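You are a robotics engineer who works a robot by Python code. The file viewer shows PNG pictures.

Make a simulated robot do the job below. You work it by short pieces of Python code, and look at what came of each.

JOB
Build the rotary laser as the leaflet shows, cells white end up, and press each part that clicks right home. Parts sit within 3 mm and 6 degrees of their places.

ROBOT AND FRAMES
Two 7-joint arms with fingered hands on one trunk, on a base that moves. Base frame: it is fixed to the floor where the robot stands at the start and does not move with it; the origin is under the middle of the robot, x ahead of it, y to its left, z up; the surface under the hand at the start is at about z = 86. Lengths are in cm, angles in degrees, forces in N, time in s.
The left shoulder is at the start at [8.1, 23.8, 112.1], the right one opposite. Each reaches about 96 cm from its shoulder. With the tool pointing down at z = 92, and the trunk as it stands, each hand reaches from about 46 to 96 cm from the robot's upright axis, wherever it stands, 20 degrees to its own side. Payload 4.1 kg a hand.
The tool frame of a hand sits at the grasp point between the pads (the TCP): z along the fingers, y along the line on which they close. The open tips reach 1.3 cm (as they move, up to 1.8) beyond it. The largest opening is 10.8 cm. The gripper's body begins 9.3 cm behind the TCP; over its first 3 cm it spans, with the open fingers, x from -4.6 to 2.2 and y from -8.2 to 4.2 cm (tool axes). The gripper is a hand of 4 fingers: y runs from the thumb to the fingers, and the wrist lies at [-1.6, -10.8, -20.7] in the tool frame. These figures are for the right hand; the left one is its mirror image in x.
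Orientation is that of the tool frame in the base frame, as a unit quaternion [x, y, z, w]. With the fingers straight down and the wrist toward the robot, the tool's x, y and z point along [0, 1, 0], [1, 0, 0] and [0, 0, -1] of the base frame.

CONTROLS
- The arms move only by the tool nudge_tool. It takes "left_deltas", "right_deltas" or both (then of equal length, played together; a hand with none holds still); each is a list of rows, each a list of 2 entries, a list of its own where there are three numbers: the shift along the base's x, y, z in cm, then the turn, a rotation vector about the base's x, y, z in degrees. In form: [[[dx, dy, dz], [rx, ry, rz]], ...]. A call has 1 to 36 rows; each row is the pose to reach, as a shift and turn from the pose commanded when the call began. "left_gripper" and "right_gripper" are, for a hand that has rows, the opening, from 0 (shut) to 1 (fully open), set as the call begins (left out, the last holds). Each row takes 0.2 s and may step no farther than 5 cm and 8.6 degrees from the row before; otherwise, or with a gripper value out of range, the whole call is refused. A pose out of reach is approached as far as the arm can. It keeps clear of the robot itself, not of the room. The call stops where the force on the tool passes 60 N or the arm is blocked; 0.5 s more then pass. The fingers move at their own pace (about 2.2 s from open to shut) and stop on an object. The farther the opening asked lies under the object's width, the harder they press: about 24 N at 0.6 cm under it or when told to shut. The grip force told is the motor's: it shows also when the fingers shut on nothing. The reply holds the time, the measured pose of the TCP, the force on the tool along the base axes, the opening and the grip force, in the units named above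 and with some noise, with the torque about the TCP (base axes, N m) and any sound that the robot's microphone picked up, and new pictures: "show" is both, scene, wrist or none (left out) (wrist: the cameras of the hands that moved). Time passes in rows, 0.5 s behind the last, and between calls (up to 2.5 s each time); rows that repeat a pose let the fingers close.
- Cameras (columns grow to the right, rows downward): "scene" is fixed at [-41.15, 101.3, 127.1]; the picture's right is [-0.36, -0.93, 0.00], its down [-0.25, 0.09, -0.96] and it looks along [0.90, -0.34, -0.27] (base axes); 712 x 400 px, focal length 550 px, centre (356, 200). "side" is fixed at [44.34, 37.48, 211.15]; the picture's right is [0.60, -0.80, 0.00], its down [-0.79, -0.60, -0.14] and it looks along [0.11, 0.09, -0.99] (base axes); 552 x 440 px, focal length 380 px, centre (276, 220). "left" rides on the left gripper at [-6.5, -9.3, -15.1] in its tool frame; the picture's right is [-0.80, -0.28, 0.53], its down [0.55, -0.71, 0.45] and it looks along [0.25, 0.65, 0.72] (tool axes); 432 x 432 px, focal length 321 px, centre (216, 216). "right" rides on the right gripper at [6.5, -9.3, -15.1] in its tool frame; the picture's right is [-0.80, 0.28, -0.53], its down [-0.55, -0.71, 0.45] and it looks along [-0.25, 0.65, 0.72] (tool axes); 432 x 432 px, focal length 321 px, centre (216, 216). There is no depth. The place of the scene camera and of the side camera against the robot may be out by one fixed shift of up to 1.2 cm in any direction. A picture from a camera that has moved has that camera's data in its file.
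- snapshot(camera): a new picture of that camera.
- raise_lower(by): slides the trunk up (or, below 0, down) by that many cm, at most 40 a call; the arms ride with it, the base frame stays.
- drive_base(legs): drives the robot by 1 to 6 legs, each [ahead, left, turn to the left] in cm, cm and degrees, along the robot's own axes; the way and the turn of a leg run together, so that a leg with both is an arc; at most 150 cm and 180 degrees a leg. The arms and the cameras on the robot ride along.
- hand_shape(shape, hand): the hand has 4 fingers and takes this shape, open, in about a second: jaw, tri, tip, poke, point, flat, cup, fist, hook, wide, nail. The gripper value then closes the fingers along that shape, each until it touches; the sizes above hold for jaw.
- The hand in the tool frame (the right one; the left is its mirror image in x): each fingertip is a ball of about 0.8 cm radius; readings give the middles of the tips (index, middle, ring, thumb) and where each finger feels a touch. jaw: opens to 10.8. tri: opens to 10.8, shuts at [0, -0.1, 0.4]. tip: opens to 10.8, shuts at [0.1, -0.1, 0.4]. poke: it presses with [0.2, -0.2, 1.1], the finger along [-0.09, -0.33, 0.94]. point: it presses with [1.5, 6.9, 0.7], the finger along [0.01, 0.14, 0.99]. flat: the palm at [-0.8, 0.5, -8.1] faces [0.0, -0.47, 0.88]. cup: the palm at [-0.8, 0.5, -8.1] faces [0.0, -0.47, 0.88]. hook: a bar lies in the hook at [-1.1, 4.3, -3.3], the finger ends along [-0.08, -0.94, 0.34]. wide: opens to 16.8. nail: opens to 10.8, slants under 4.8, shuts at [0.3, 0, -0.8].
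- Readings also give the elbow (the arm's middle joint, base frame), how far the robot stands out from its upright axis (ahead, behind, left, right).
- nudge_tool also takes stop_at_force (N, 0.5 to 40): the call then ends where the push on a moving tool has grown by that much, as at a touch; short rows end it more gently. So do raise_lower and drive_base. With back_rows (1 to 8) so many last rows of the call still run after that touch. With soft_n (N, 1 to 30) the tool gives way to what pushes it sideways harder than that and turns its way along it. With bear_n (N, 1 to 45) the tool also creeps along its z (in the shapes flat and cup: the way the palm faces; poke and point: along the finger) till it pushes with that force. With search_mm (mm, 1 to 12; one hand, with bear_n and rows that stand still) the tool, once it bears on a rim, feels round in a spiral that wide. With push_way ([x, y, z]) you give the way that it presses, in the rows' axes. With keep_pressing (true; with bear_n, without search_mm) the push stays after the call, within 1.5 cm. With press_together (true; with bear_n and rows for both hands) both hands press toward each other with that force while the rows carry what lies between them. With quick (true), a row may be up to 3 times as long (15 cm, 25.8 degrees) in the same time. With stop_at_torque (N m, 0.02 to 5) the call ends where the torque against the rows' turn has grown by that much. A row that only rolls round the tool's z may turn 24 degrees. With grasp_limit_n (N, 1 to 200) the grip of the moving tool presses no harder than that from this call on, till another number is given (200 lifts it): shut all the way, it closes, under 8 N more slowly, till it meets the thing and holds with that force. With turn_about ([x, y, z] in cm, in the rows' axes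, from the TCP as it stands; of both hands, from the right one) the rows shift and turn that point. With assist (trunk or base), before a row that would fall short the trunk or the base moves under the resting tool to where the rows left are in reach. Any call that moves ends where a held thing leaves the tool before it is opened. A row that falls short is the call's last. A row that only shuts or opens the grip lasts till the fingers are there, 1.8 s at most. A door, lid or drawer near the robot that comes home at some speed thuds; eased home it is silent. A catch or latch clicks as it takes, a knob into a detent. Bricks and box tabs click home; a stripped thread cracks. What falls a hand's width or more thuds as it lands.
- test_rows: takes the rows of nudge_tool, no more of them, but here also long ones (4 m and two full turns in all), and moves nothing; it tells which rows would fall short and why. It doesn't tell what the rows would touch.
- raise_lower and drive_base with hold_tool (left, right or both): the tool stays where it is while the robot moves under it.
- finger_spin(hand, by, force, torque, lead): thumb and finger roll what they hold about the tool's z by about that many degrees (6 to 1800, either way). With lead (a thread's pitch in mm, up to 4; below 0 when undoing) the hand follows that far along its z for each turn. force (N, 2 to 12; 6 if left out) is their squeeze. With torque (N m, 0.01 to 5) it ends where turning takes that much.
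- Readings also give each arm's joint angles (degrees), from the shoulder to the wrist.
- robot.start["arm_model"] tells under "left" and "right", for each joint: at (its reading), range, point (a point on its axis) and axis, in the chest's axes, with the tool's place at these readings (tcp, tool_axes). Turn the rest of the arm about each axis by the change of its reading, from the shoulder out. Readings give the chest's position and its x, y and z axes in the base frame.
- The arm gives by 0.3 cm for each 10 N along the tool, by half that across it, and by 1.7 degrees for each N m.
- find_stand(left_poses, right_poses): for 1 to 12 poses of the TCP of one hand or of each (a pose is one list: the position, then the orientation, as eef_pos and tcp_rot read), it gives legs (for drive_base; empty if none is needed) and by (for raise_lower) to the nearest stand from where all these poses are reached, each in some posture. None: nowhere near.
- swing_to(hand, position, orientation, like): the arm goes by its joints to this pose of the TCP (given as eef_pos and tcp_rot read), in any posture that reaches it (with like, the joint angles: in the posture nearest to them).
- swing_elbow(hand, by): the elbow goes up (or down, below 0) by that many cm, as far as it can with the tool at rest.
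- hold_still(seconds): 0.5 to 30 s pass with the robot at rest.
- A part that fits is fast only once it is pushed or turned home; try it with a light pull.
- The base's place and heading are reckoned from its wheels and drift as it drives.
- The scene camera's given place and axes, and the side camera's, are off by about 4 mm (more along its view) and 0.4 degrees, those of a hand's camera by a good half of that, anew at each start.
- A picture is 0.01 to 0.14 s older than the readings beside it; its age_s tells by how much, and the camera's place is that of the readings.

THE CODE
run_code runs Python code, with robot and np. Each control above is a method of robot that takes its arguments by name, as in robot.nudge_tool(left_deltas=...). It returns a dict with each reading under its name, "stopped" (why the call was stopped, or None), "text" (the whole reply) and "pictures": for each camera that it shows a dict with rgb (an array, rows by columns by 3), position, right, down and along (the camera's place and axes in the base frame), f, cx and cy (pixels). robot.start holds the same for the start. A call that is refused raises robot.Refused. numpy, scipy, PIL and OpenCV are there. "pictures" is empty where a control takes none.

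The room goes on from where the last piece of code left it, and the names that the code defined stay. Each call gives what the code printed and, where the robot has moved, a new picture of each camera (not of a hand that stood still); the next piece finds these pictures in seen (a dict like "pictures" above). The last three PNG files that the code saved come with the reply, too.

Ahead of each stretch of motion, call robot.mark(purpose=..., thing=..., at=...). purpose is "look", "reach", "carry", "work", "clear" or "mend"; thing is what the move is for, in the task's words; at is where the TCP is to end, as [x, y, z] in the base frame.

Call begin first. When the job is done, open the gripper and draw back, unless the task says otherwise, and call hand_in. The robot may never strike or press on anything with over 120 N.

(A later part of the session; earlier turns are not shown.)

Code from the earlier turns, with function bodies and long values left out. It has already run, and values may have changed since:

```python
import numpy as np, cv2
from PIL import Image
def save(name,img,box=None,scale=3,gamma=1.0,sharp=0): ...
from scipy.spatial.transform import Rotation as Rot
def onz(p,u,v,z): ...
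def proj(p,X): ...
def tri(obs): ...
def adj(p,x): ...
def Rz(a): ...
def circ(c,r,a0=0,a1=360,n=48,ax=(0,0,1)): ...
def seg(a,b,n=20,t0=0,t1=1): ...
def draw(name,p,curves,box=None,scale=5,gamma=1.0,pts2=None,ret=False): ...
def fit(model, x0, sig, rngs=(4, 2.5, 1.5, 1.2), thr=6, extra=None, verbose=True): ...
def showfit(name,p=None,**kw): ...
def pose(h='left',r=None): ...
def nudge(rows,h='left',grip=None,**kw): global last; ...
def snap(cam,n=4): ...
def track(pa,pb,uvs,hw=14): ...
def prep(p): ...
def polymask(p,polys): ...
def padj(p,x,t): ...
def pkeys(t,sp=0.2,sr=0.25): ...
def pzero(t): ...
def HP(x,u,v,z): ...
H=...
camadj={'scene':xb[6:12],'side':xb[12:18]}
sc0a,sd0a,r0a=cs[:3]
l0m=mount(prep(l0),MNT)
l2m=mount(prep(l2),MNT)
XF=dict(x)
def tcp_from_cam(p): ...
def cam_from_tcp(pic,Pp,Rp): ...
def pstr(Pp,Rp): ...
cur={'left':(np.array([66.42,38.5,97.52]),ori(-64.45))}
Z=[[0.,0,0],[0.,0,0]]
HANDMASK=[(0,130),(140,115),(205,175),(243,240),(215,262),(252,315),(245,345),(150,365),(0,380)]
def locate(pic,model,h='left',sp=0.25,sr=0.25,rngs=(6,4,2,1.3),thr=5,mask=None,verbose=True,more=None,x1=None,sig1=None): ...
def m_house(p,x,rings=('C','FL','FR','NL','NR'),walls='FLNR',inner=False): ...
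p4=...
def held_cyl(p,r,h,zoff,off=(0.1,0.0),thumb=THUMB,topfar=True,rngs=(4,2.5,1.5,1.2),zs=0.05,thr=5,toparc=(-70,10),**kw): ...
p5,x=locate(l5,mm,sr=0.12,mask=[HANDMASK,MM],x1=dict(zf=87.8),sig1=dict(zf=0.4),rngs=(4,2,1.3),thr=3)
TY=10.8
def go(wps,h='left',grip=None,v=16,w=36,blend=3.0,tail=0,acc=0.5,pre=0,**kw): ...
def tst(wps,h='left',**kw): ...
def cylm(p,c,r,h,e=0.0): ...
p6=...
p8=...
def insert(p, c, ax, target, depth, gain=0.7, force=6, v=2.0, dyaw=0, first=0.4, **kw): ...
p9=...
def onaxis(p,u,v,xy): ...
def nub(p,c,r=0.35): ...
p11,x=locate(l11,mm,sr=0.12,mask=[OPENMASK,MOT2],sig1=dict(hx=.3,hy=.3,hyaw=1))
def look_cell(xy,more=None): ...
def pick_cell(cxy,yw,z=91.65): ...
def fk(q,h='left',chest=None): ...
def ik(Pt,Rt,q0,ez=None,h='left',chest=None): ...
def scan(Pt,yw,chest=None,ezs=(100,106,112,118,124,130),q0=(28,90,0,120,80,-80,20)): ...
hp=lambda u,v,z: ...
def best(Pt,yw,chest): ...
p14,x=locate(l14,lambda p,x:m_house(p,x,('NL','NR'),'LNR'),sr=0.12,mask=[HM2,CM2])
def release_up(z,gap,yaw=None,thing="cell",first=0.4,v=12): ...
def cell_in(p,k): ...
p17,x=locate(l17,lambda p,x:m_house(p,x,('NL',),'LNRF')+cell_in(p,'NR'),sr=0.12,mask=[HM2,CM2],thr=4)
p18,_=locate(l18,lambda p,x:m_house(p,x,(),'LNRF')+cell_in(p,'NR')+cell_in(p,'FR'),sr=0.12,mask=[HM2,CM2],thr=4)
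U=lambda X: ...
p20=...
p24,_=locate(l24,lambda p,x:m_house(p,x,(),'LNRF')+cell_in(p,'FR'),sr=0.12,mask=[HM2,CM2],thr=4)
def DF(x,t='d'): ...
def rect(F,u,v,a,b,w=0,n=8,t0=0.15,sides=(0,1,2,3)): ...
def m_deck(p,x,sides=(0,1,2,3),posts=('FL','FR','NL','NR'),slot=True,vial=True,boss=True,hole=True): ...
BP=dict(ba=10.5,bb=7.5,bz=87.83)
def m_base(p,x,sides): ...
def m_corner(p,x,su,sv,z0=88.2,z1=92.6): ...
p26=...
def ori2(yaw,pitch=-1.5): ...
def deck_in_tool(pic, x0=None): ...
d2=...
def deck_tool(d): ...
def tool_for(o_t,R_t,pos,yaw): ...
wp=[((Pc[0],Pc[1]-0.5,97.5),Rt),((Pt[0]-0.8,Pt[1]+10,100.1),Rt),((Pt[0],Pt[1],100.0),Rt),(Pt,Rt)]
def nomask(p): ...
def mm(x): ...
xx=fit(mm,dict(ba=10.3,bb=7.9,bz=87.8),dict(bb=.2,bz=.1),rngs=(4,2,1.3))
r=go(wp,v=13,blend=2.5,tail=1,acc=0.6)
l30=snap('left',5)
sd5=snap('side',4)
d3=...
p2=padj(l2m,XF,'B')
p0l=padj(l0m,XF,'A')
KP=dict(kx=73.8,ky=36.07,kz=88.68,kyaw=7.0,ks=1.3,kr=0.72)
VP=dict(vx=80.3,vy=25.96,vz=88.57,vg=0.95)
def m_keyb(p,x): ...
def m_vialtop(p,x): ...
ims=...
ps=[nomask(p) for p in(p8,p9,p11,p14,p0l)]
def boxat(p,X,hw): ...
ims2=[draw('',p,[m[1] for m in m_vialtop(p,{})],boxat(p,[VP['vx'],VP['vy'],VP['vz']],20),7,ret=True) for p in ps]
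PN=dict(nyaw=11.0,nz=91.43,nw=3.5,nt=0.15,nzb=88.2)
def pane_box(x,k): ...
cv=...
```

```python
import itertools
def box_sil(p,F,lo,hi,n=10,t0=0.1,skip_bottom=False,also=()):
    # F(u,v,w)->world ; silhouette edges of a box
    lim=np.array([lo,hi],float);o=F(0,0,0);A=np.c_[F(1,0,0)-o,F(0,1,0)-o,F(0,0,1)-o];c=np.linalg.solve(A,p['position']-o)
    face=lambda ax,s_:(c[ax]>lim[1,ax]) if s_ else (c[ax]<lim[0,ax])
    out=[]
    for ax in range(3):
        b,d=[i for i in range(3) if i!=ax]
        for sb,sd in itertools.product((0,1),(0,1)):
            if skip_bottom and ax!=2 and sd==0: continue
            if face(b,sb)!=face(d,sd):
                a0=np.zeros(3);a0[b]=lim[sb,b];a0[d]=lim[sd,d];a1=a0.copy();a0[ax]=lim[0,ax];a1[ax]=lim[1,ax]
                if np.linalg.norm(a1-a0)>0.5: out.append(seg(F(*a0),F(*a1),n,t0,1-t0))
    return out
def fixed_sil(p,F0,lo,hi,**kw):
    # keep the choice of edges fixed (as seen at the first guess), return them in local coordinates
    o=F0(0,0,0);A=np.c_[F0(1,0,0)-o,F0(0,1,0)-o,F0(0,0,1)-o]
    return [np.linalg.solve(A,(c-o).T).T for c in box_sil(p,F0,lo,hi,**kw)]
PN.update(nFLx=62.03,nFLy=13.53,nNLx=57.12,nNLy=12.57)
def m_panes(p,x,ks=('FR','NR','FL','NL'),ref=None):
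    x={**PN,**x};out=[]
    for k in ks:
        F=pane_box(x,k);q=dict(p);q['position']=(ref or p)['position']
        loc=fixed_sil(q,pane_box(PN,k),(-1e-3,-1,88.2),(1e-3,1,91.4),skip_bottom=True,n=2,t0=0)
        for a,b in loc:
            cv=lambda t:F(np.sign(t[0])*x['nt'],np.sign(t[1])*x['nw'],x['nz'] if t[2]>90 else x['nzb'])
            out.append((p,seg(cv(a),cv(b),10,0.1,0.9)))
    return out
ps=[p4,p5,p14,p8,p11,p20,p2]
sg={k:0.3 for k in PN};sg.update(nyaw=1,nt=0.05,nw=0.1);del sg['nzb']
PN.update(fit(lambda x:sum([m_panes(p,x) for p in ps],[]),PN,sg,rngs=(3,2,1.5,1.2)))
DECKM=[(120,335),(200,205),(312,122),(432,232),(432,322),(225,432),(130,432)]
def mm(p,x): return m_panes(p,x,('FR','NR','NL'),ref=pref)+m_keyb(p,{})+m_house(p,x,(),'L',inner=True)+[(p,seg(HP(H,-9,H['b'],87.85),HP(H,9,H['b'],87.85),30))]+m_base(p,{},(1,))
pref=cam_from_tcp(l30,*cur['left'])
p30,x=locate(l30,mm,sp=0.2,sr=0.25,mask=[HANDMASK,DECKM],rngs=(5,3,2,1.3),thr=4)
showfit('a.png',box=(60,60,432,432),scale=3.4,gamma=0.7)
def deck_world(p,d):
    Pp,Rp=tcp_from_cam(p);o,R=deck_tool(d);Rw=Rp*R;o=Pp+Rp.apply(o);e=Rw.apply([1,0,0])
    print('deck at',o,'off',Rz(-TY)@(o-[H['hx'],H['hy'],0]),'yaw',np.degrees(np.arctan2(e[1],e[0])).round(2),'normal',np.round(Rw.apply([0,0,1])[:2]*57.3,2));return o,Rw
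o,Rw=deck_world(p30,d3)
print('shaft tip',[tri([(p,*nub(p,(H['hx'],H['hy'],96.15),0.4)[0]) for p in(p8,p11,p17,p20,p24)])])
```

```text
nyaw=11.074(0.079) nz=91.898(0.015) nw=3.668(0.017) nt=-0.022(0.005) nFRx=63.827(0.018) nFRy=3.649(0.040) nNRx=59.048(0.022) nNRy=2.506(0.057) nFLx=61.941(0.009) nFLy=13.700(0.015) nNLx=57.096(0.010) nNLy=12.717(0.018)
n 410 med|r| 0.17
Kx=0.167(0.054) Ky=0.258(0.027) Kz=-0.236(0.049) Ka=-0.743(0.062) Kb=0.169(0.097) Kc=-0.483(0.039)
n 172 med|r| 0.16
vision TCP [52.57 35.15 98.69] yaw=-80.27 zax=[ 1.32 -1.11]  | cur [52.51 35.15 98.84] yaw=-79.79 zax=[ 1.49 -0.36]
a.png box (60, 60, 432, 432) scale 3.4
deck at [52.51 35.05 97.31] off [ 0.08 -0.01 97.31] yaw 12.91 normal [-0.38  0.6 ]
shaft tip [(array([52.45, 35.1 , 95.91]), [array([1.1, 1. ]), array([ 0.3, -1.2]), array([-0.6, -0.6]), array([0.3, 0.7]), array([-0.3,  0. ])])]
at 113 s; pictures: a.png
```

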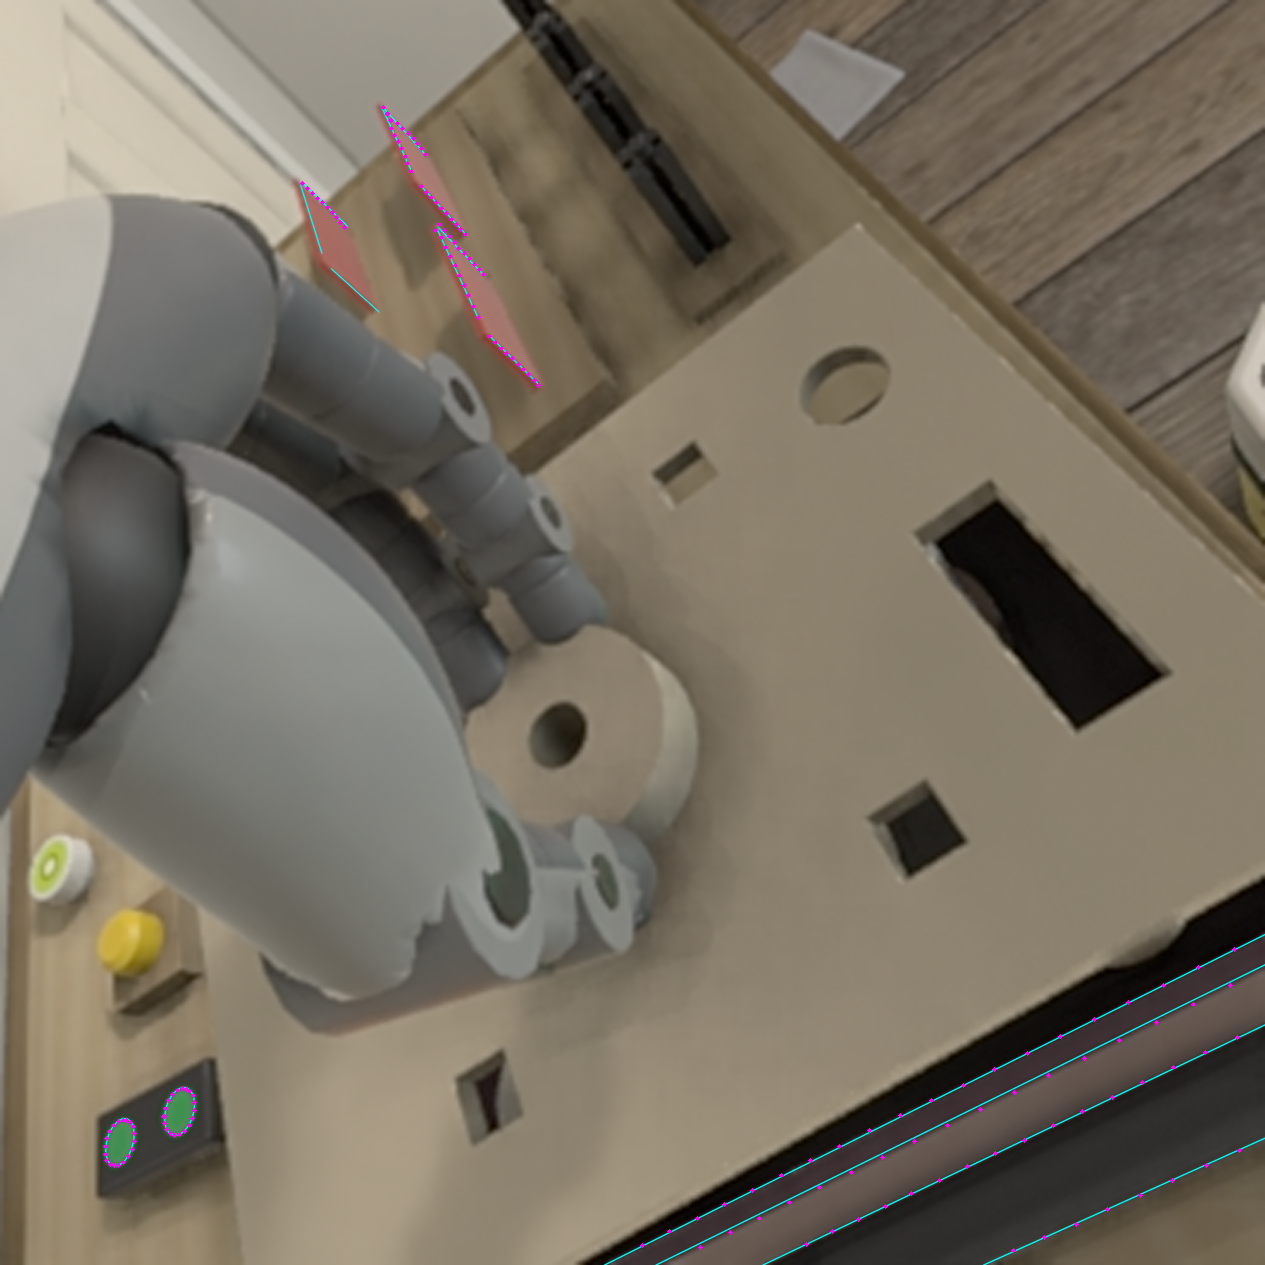

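```python
PN.update(nz=91.43,nt=0.15,nw=3.5,nyaw=11.0,nFRx=63.92,nFRy=3.7,nNRx=59.04,nNRy=2.73,nFLx=62.03,nFLy=13.53,nNLx=57.12,nNLy=12.57)
ps=[p4,p5,p14,p8,p11,p20,p2]
sg={k:0.15 for k in PN};sg.update(nyaw=0.5,nt=0.004,nw=0.01,nz=0.02);del sg['nzb']
def mm(x): return sum([m_panes(p,x) for p in ps],[])+m_panes(prep(r0a),x,('FR','NR'))
PN.update(fit(mm,PN,sg,rngs=(2,1.5,1.2)))
ims=[draw('',p,[m[1] for m in m_panes(p,{})],b,4,ret=True) for p,b in((p4,(130,10,280,170)),(p14,(282,0,432,160)))]
Image.fromarray(np.hstack(ims)).save('b.png')
cur['left']=(cur['left'][0],pose()[1])
def mm(p,x): return m_panes(p,x,('FR','NR','NL'),ref=pref)+m_keyb(p,{})+m_house(p,x,(),'L',inner=True)+[(p,seg(HP(H,-9,H['b'],87.85),HP(H,9,H['b'],87.85),30))]+m_base(p,{},(1,))
for sr in(0.03,0.15):
    p30,x=locate(l30,mm,sp=0.3,sr=sr,mask=[HANDMASK,DECKM],rngs=(6,3,2,1.3),thr=4)
    o,Rw=deck_world(p30,d3)
sa=adj(sd5,camadj['side']);save('a.png',sd5['rgb'],(245,200,345,305),11)
```

```text
nyaw=12.276(0.077) nz=91.449(0.012) nw=3.495(0.007) nt=0.143(0.003) nFRx=63.851(0.011) nFRy=3.722(0.012) nNRx=59.030(0.019) nNRy=2.691(0.038) nFLx=62.139(0.013) nFLy=13.440(0.019) nNLx=57.286(0.009) nNLy=12.319(0.025)
n 437 med|r| 0.3
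Kx=0.083(0.023) Ky=-0.119(0.012) Kz=-0.314(0.024) Ka=-0.018(0.027) Kb=-0.014(0.029) Kc=-0.050(0.023)
n 171 med|r| 0.2
vision TCP [52.59 35.02 98.53] yaw=-80.30 zax=[ 1.54 -0.35]  | cur [52.51 35.15 98.84] yaw=-80.25 zax=[ 1.52 -0.33]
deck at [52.54 34.93 97.15] off [ 0.09 -0.13 97.15] yaw 12.87 normal [-0.6  -0.16]
Kx=0.114(0.052) Ky=-0.081(0.025) Kz=-0.398(0.051) Ka=-0.089(0.057) Kb=-0.084(0.096) Kc=-0.131(0.039)
n 173 med|r| 0.2
vision TCP [52.63 35.03 98.46] yaw=-80.38 zax=[ 1.61 -0.42]  | cur [52.51 35.15 98.84] yaw=-80.25 zax=[ 1.52 -0.33]
deck at [52.58 34.94 97.09] off [ 0.13 -0.13 97.09] yaw 12.79 normal [-0.67 -0.09]
at 113 s; pictures: b.png, a.png
```

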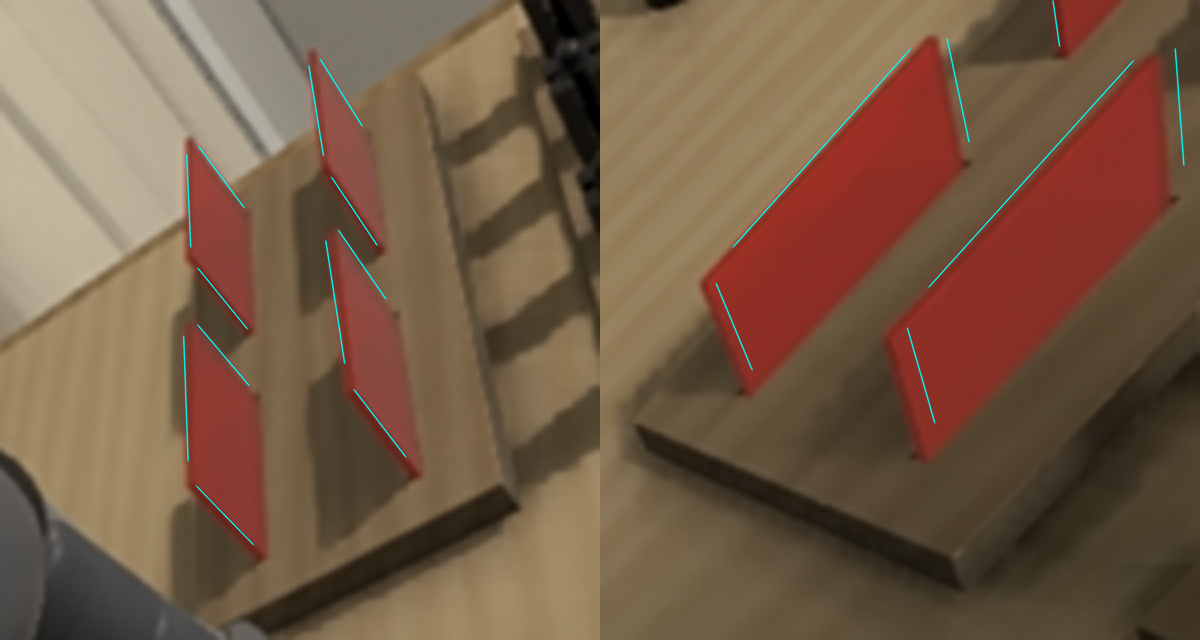

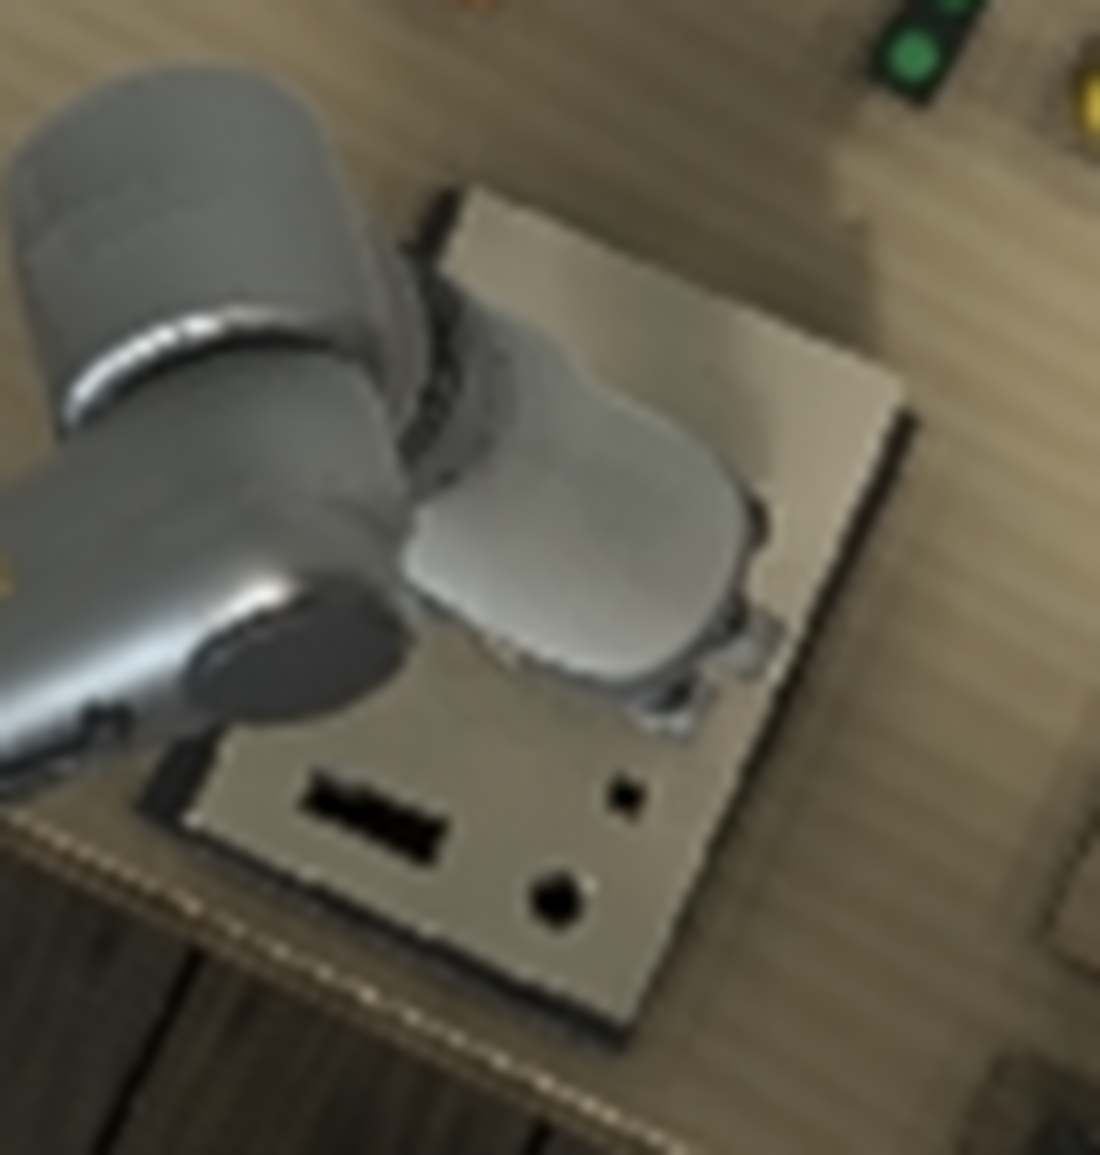

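```python
cur['left']=(np.array([52.59,35.06,98.6]),pose()[1])
Pt,Rt=tool_for(*deck_tool(d3),(H['hx'],H['hy']+0.02,96.95),H['hyaw']);print(pstr(Pt,Rt))
r=go([(Pt,Rt),(Pt-[0,0,2.45],Rt)],v=2.2,w=5,blend=0.2,acc=0.3,stop_at_force=4);print(r['left_fingertips'])
l31=snap('left',5);sc6=snap('scene',4);sd6=snap('side',4)
d4=deck_in_tool(l31,d3)
save('a.png',l31['rgb'],(0,0,432,432),3,gamma=0.8)
```

```text
[52.49 35.15 98.32] yaw=-82.37 zax=[ 0.92 -0.54]
t=115.5 stop=None pos=[52.6  35.04 95.77] yaw=-81.98 z_axis=[ 0.83 -0.4 ] F=[0.5, -0.2, -2.3] T=[0.04, 0.02, -0.02] gap=2.93 grip=23.5
   | left_touch: [[-0.71, 1.63, 0.32], [0.93, 1.46, 0.36], -, [-0.01, -2.03, 0.27]]
   | left joints allow a turn about the tool's z of: [160.0, -180.0]
[[-0.88, 2.19, 0.24], [1.1, 2.05, 0.4], [2.71, -0.39, -7.06], [0.2, -2.49, 0.13]]
dx=-0.092(0.003) dy=-0.065(0.005) dz=-1.375(0.007) dyaw=7.248(0.038) drx=0.630(0.077) dry=0.906(0.083)
n 190 med|r| 0.1
at 116 s; pictures: scene, left, side, a.png
```

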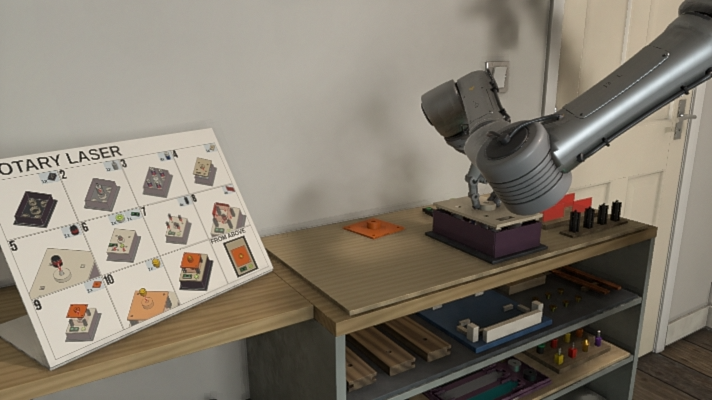

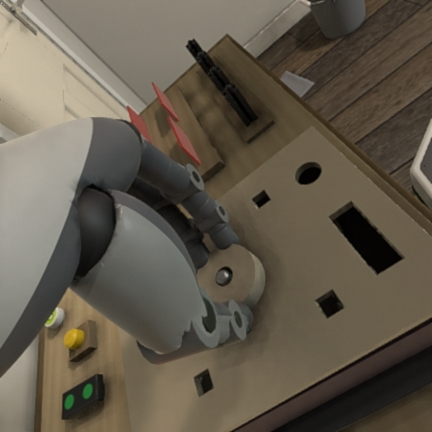

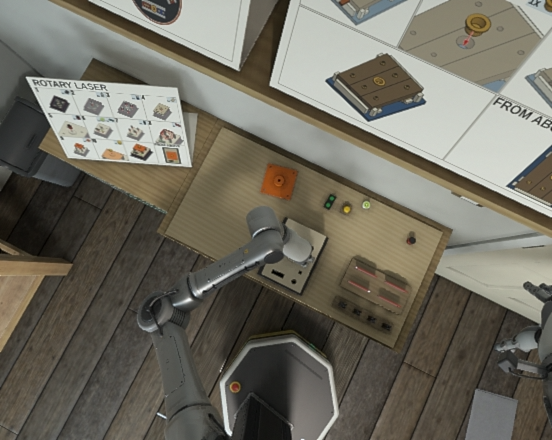

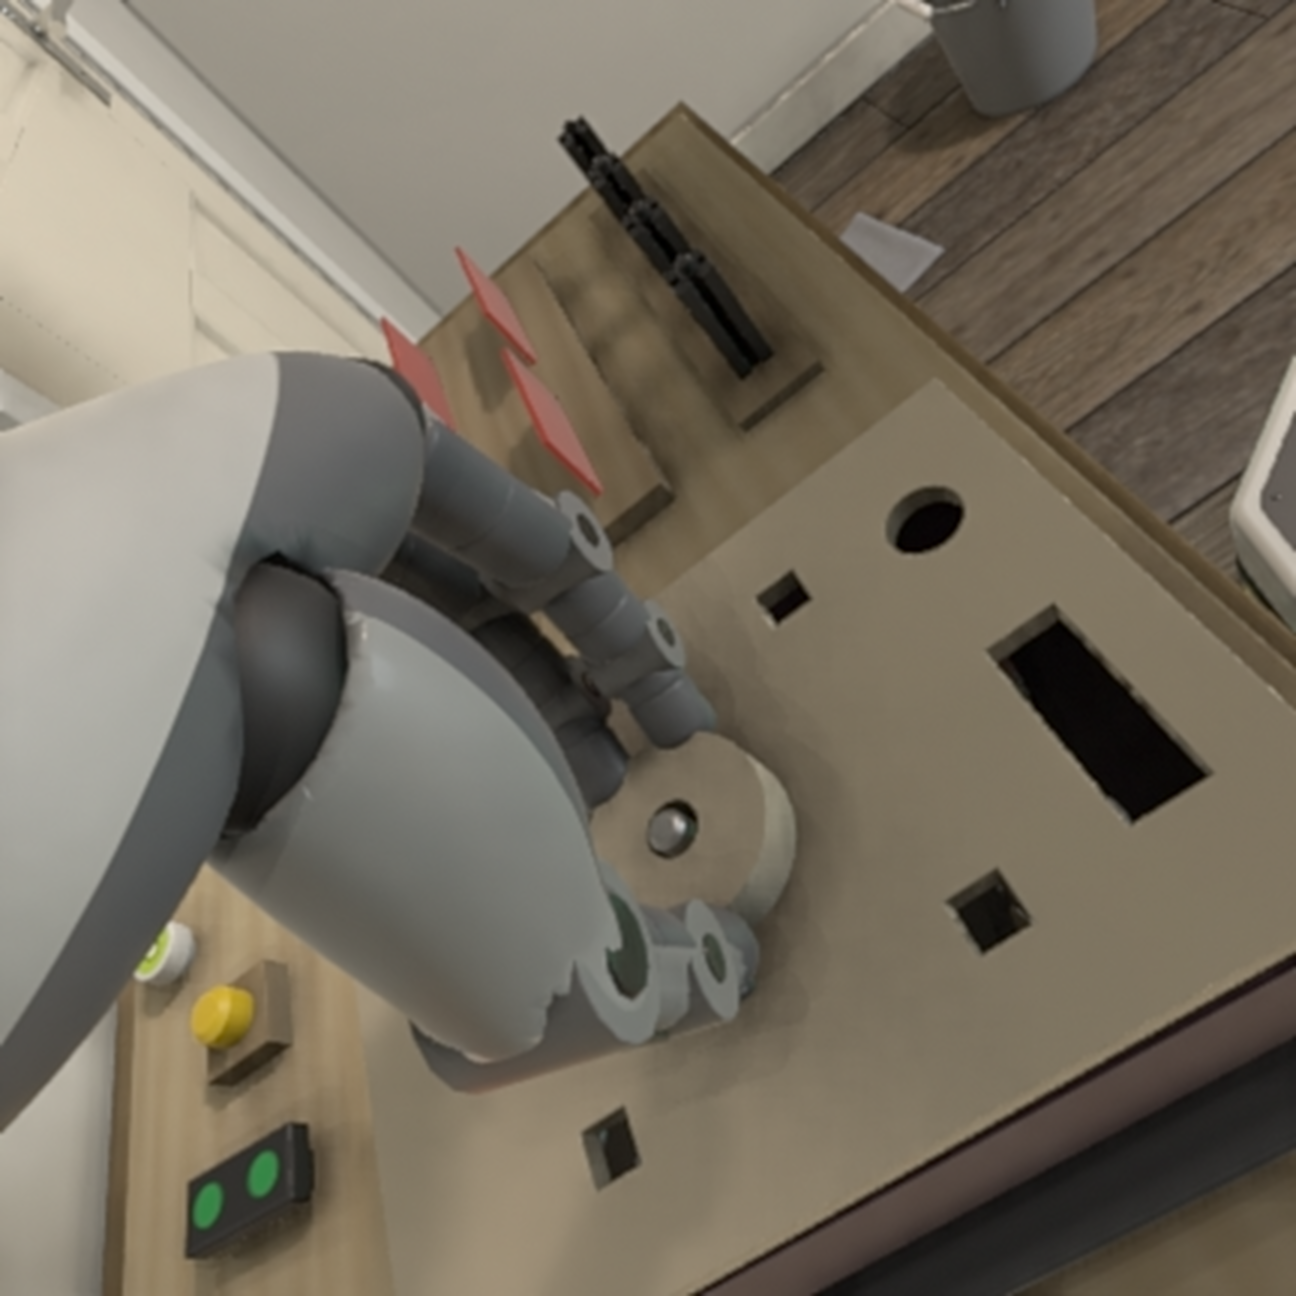

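```python
def mm(p,x): return m_keyb(p,{})+m_house(p,x,(),'L')+[(p,seg(HP(H,-9,H['b'],87.85),HP(H,9,H['b'],87.85),30))]+m_base(p,{},(1,))
DECKM=[(120,335),(200,205),(312,122),(432,232),(432,315),(228,432),(130,432)]
p31,x=locate(l31,mm,sp=0.2,sr=0.1,mask=[HANDMASK,DECKM],rngs=(4,3,2,1.3),thr=4)
showfit('a.png',box=(40,290,432,432),scale=3.4,gamma=0.7)
o,Rw=deck_world(p31,d4)
# side camera tied to the housing with the start picture
def mm(x):
    p=padj(sd0a,x,'S');return m_house(p,H,('C','FL','FR','NL','NR'),'')+m_keyb(p,{})
xs=fit(mm,pzero('S'),pkeys('S',0.5,0.05),rngs=(1.5,1.2));SDA=padj(sd0a,xs,'S')
def withcam(pic,ref): 
    q=dict(prep(pic));q.update({k:ref[k] for k in('position','right','down','along')});return q
q=withcam(sd6,SDA);polymask(q,[[(240,200),(283,205),(298,228),(318,245),(315,268),(262,268),(240,280)]])
xx=fit(lambda x:m_deck(q,x,posts=('NR',),boss=False,hole=False),dict(dx=o[0],dy=o[1],dz=o[2],dyaw=TY),dict(dx=.5,dy=.5,dyaw=2),rngs=(1.5,1.2),thr=4)
print(Rz(-TY)@[xx['dx']-H['hx'],xx['dy']-H['hy'],0]);showfit('b.png')
```

```text
Kx=0.025(0.085) Ky=0.172(0.031) Kz=-0.028(0.085) Ka=-0.109(0.095) Kb=-0.055(0.092) Kc=-0.057(0.054)
n 80 med|r| 0.15
vision TCP [52.52 35.29 95.87] yaw=-82.43 zax=[ 0.97 -0.65]  | cur [52.49 35.15 95.87] yaw=-82.37 zax=[ 0.92 -0.54]
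a.png box (40, 290, 432, 432) scale 3.4
deck at [52.46 35.2  94.49] off [ 0.06  0.15 94.49] yaw 10.82 normal [-0.03  0.08]
Sx=0.005(0.105) Sy=-0.011(0.105) Sz=-0.129(0.164) Sa=-0.001(0.049) Sb=-0.004(0.049) Sc=-0.018(0.043)
n 520 med|r| 0.39
dx=52.384(0.016) dy=35.143(0.021) dyaw=10.854(0.165)
n 169 med|r| 0.16
[-0.02  0.11  0.  ]
b.png box (247, 203, 340, 307) scale 10.577
at 116 s; pictures: a.png, b.png
```

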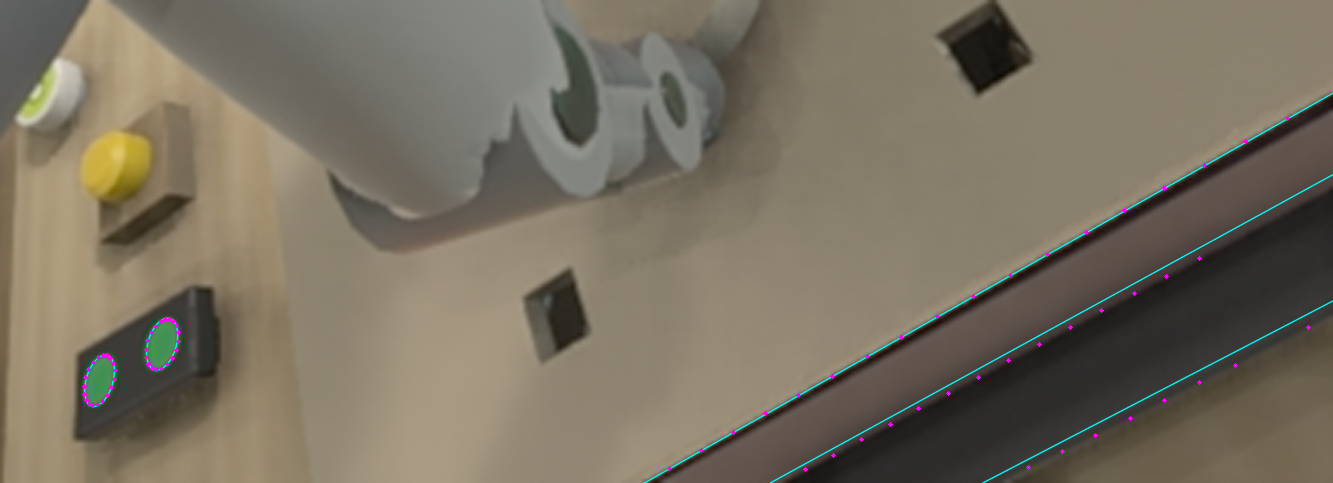

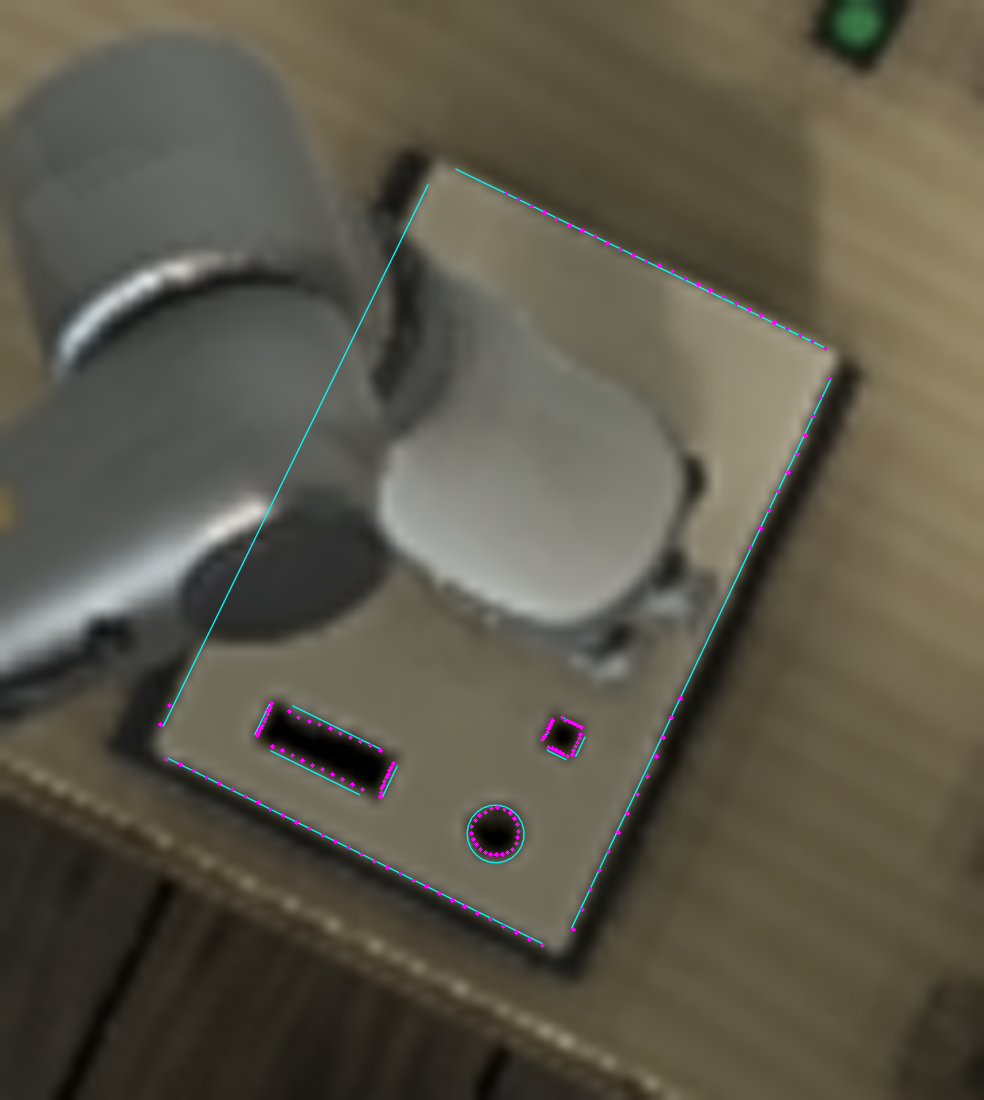

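```python
def mm(p,x): return m_keyb(p,{})+[(p,seg(HP(H,-9,H['b'],87.85),HP(H,9,H['b'],87.85),30))]+m_base(p,{},(1,))
p31,x=locate(l31,mm,sp=0.15,sr=0.1,mask=[HANDMASK,DECKM],rngs=(4,3,2,1.3),thr=4)
o,Rw=deck_world(p31,d4)
draw('a.png',p31,[m[1] for m in mm(p31,x)+m_house(p31,H,(),'L')],box=(240,300,432,432),scale=6,gamma=0.7)
Fd=lambda u,v,w:o+Rw.apply([u,v,w])
draw('b.png',p31,[circ(Fd(0,0,1.22),0.56),circ((H['hx'],H['hy'],96.0),0.4),circ((H['hx'],H['hy'],95.71),0.4)],box=(205,258,245,298),scale=20,gamma=0.7)
```

```text
Kx=0.092(0.079) Ky=-0.006(0.039) Kz=-0.052(0.069) Ka=-0.011(0.096) Kb=-0.010(0.087) Kc=0.170(0.056)
n 65 med|r| 0.16
vision TCP [52.61 35.16 95.83] yaw=-82.20 zax=[ 0.93 -0.55]  | cur [52.49 35.15 95.87] yaw=-82.37 zax=[ 0.92 -0.54]
deck at [52.55 35.08 94.45] off [ 0.13  0.01 94.45] yaw 11.05 normal [ 0.02 -0.01]
a.png box (240, 300, 432, 432) scale 6
b.png box (205, 258, 245, 298) scale 20
at 116 s; pictures: a.png, b.png
```

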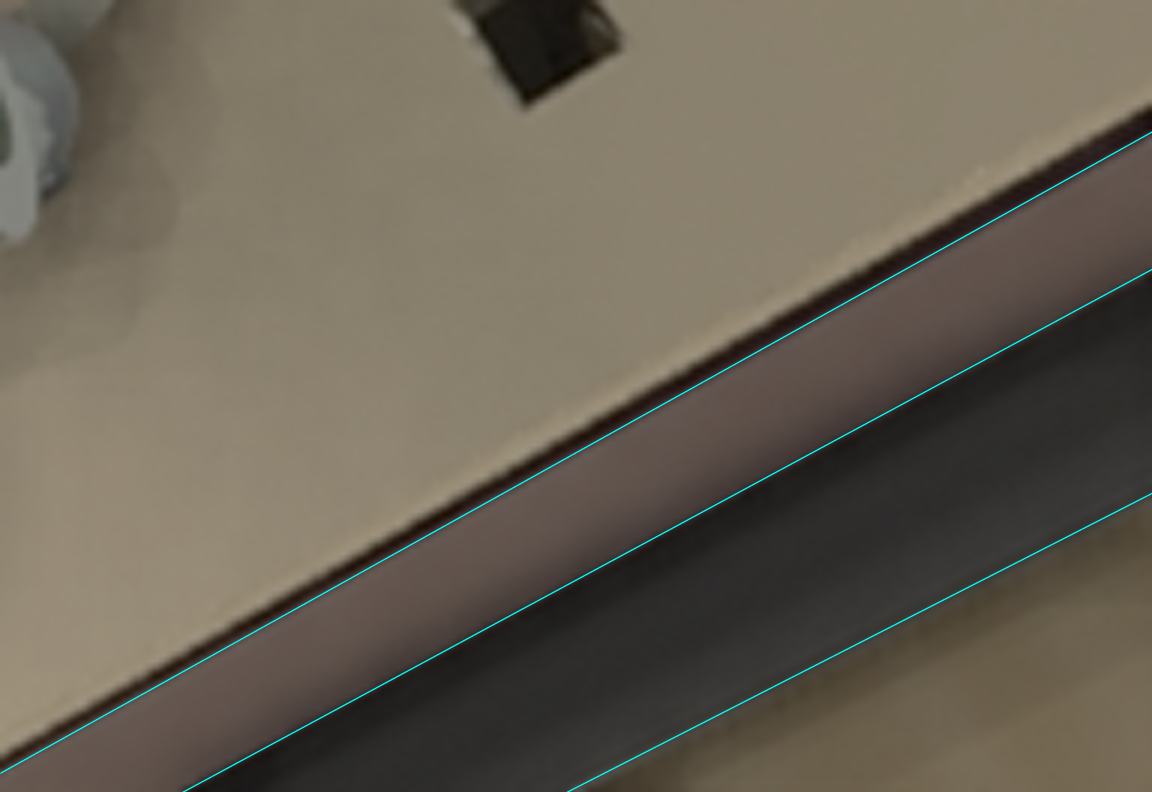

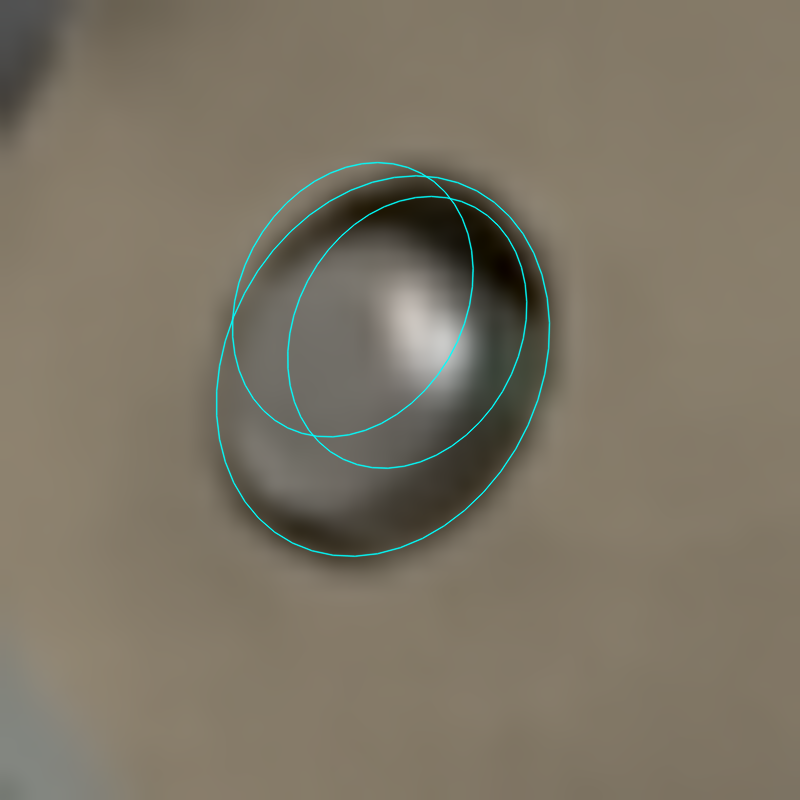

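```python
cur['left']=(np.array([52.5,35.18,95.85]),cur['left'][1])
Pc,Rc=cur['left']
r=go([(Pc-[0,0,1.5],Rot.from_euler('z',-0.12,degrees=True)*Rc)],v=1.2,acc=0.2,stop_at_force=5);print(r['left_fingertips'])
l32=snap('left',5);sc7=snap('scene',5)
d5=deck_in_tool(l32,d4)
cur['left']=(cur['left'][0]+[-0.1,0.1,0.1],cur['left'][1])
p32,x=locate(l32,mm,sp=0.15,sr=0.1,mask=[HANDMASK,DECKM],rngs=(4,3,2,1.3),thr=4)
o,Rw=deck_world(p32,d5)
save('a.png',sc7['rgb'],(420,185,560,270),10,gamma=0.8)
```

```text
t=117.5 stop=stopped in row 7 (left hand): the force on the tool changed by as much as was asked; the commanded pose now lies on the row's line, as far along as the tool got pos=[52.57 35.2  94.85] yaw=-81.97 z_axis=[ 0.95 -0.39] F=[1.8, -1.7, -0.5] T=[0.01, -0.05, -0.06] gap=2.94 grip=24.1
   | left_touch: [[-0.75, 1.66, 0.31], [0.7, 1.58, 0.38], -, [-0.01, -2.1, 0.31]]
   | left joints allow a turn about the tool's z of: [160.0, -180.0]
   | stopped in row 7 (left hand): the force on the tool changed by as much as was asked; the commanded pose now lies on the row's line, as far along as the tool got
[[-0.85, 2.06, 0.3], [0.97, 2.06, 0.38], [2.71, -0.39, -7.06], [0.2, -2.49, 0.13]]
dx=-0.163(0.003) dy=-0.056(0.005) dz=-1.368(0.007) dyaw=6.692(0.038) drx=0.565(0.076) dry=0.852(0.081)
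n 191 med|r| 0.09
Kx=0.069(0.076) Ky=-0.167(0.037) Kz=0.033(0.068) Ka=-0.043(0.096) Kb=-0.056(0.087) Kc=-0.003(0.054)
n 65 med|r| 0.14
vision TCP [52.55 35.12 95.  ] yaw=-81.98 zax=[ 1.   -0.44]  | cur [52.47 35.3  94.95] yaw=-81.97 zax=[ 0.95 -0.39]
deck at [52.42 35.04 93.63] off [-0.01  0.   93.63] yaw 10.72 normal [-0.11 -0.07]
at 118 s; pictures: scene, left, side, a.png
```

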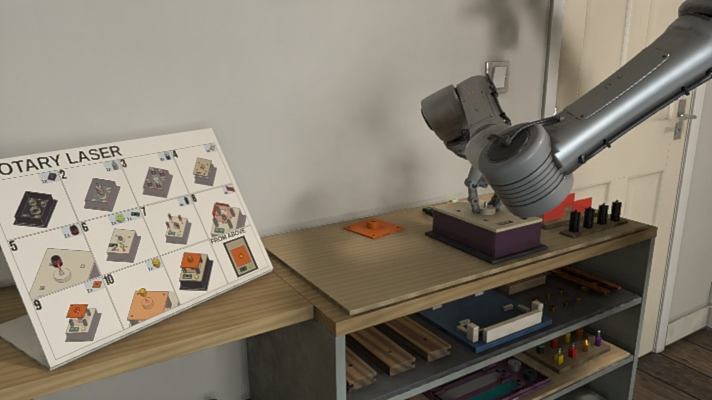

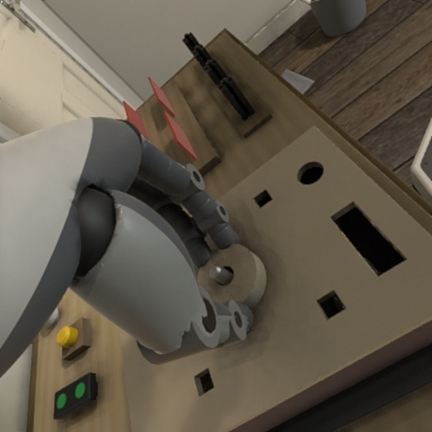

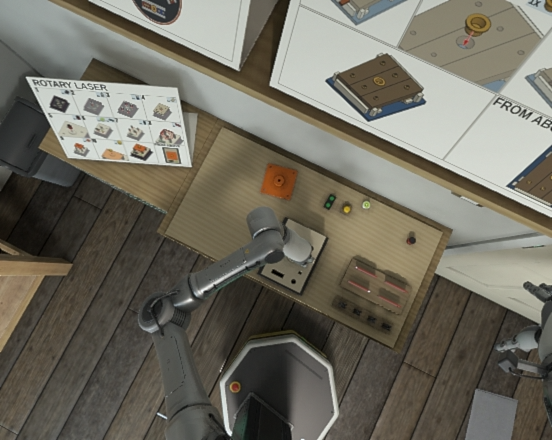

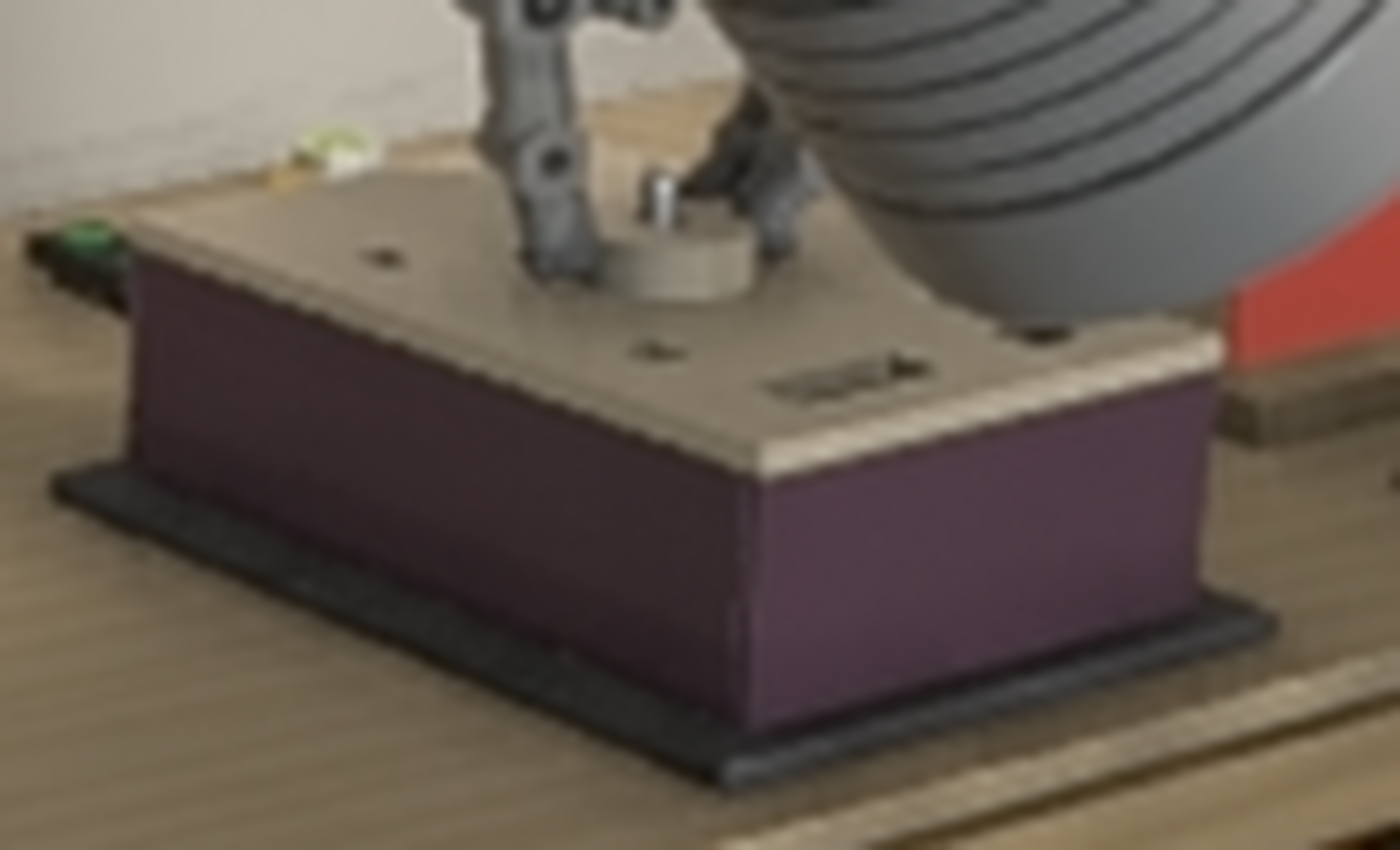

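```python
cur['left']=(tcp_from_cam(p32)[0],cur['left'][1])
robot.mark(purpose="work",thing="deck",at=[52.55,35.1,94.8])
r=nudge([Z]*8,bear_n=25);print(r['left_fingertips'])
l33=snap('left',5);sc8=snap('scene',5)
d6=deck_in_tool(l33,d5)
cur['left']=(cur['left'][0]+[0,0,-0.2],pose()[1])
p33,x=locate(l33,mm,sp=0.15,sr=0.1,mask=[HANDMASK,DECKM],rngs=(4,3,2,1.3),thr=4)
o,Rw=deck_world(p33,d6)
print(track(sc7,sc8,[(496,230),(434,207),(540,219),(492,262)],4))
save('a.png',sc8['rgb'],(420,185,560,270),10,gamma=0.8)
```

```text
t=119.6 stop=None pos=[52.54 34.9  94.72] yaw=-82.09 z_axis=[ 1.16 -0.15] F=[1.4, 0.3, 23.7] T=[0.3, 0.08, -0.03] gap=3.06 grip=24.5
   | left_mean force: [1.63, 0.01, 19.22]
   | left_touch: [[-0.78, 1.69, 0.41], [0.84, 1.66, 0.47], -, [-0.09, -2.43, 0.61]]
   | left joints allow a turn about the tool's z of: [160.0, -190.0]
   | heard: snap
[[-0.85, 2.06, 0.3], [0.99, 1.98, 0.38], [2.71, -0.39, -7.06], [0.2, -2.49, 0.13]]
dx=-0.155(0.003) dy=-0.045(0.005) dz=-1.274(0.007) dyaw=6.872(0.039) drx=0.274(0.075) dry=1.146(0.079)
n 189 med|r| 0.1
Kx=0.020(0.076) Ky=-0.044(0.037) Kz=-0.000(0.067) Ka=-0.020(0.097) Kb=-0.047(0.087) Kc=-0.029(0.053)
n 65 med|r| 0.16
vision TCP [52.58 35.07 94.81] yaw=-82.12 zax=[ 1.21 -0.17]  | cur [52.55 35.12 94.8 ] yaw=-82.09 zax=[ 1.16 -0.15]
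deck at [52.45 35.01 93.53] off [ 0.02 -0.04 93.53] yaw 10.75 normal [-0.04 -0.03]
[[-0.14  0.45]
 [-0.36  0.23]
 [ 0.07  0.44]
 [-0.04  0.  ]]
at 120 s; pictures: scene, side, a.png
```

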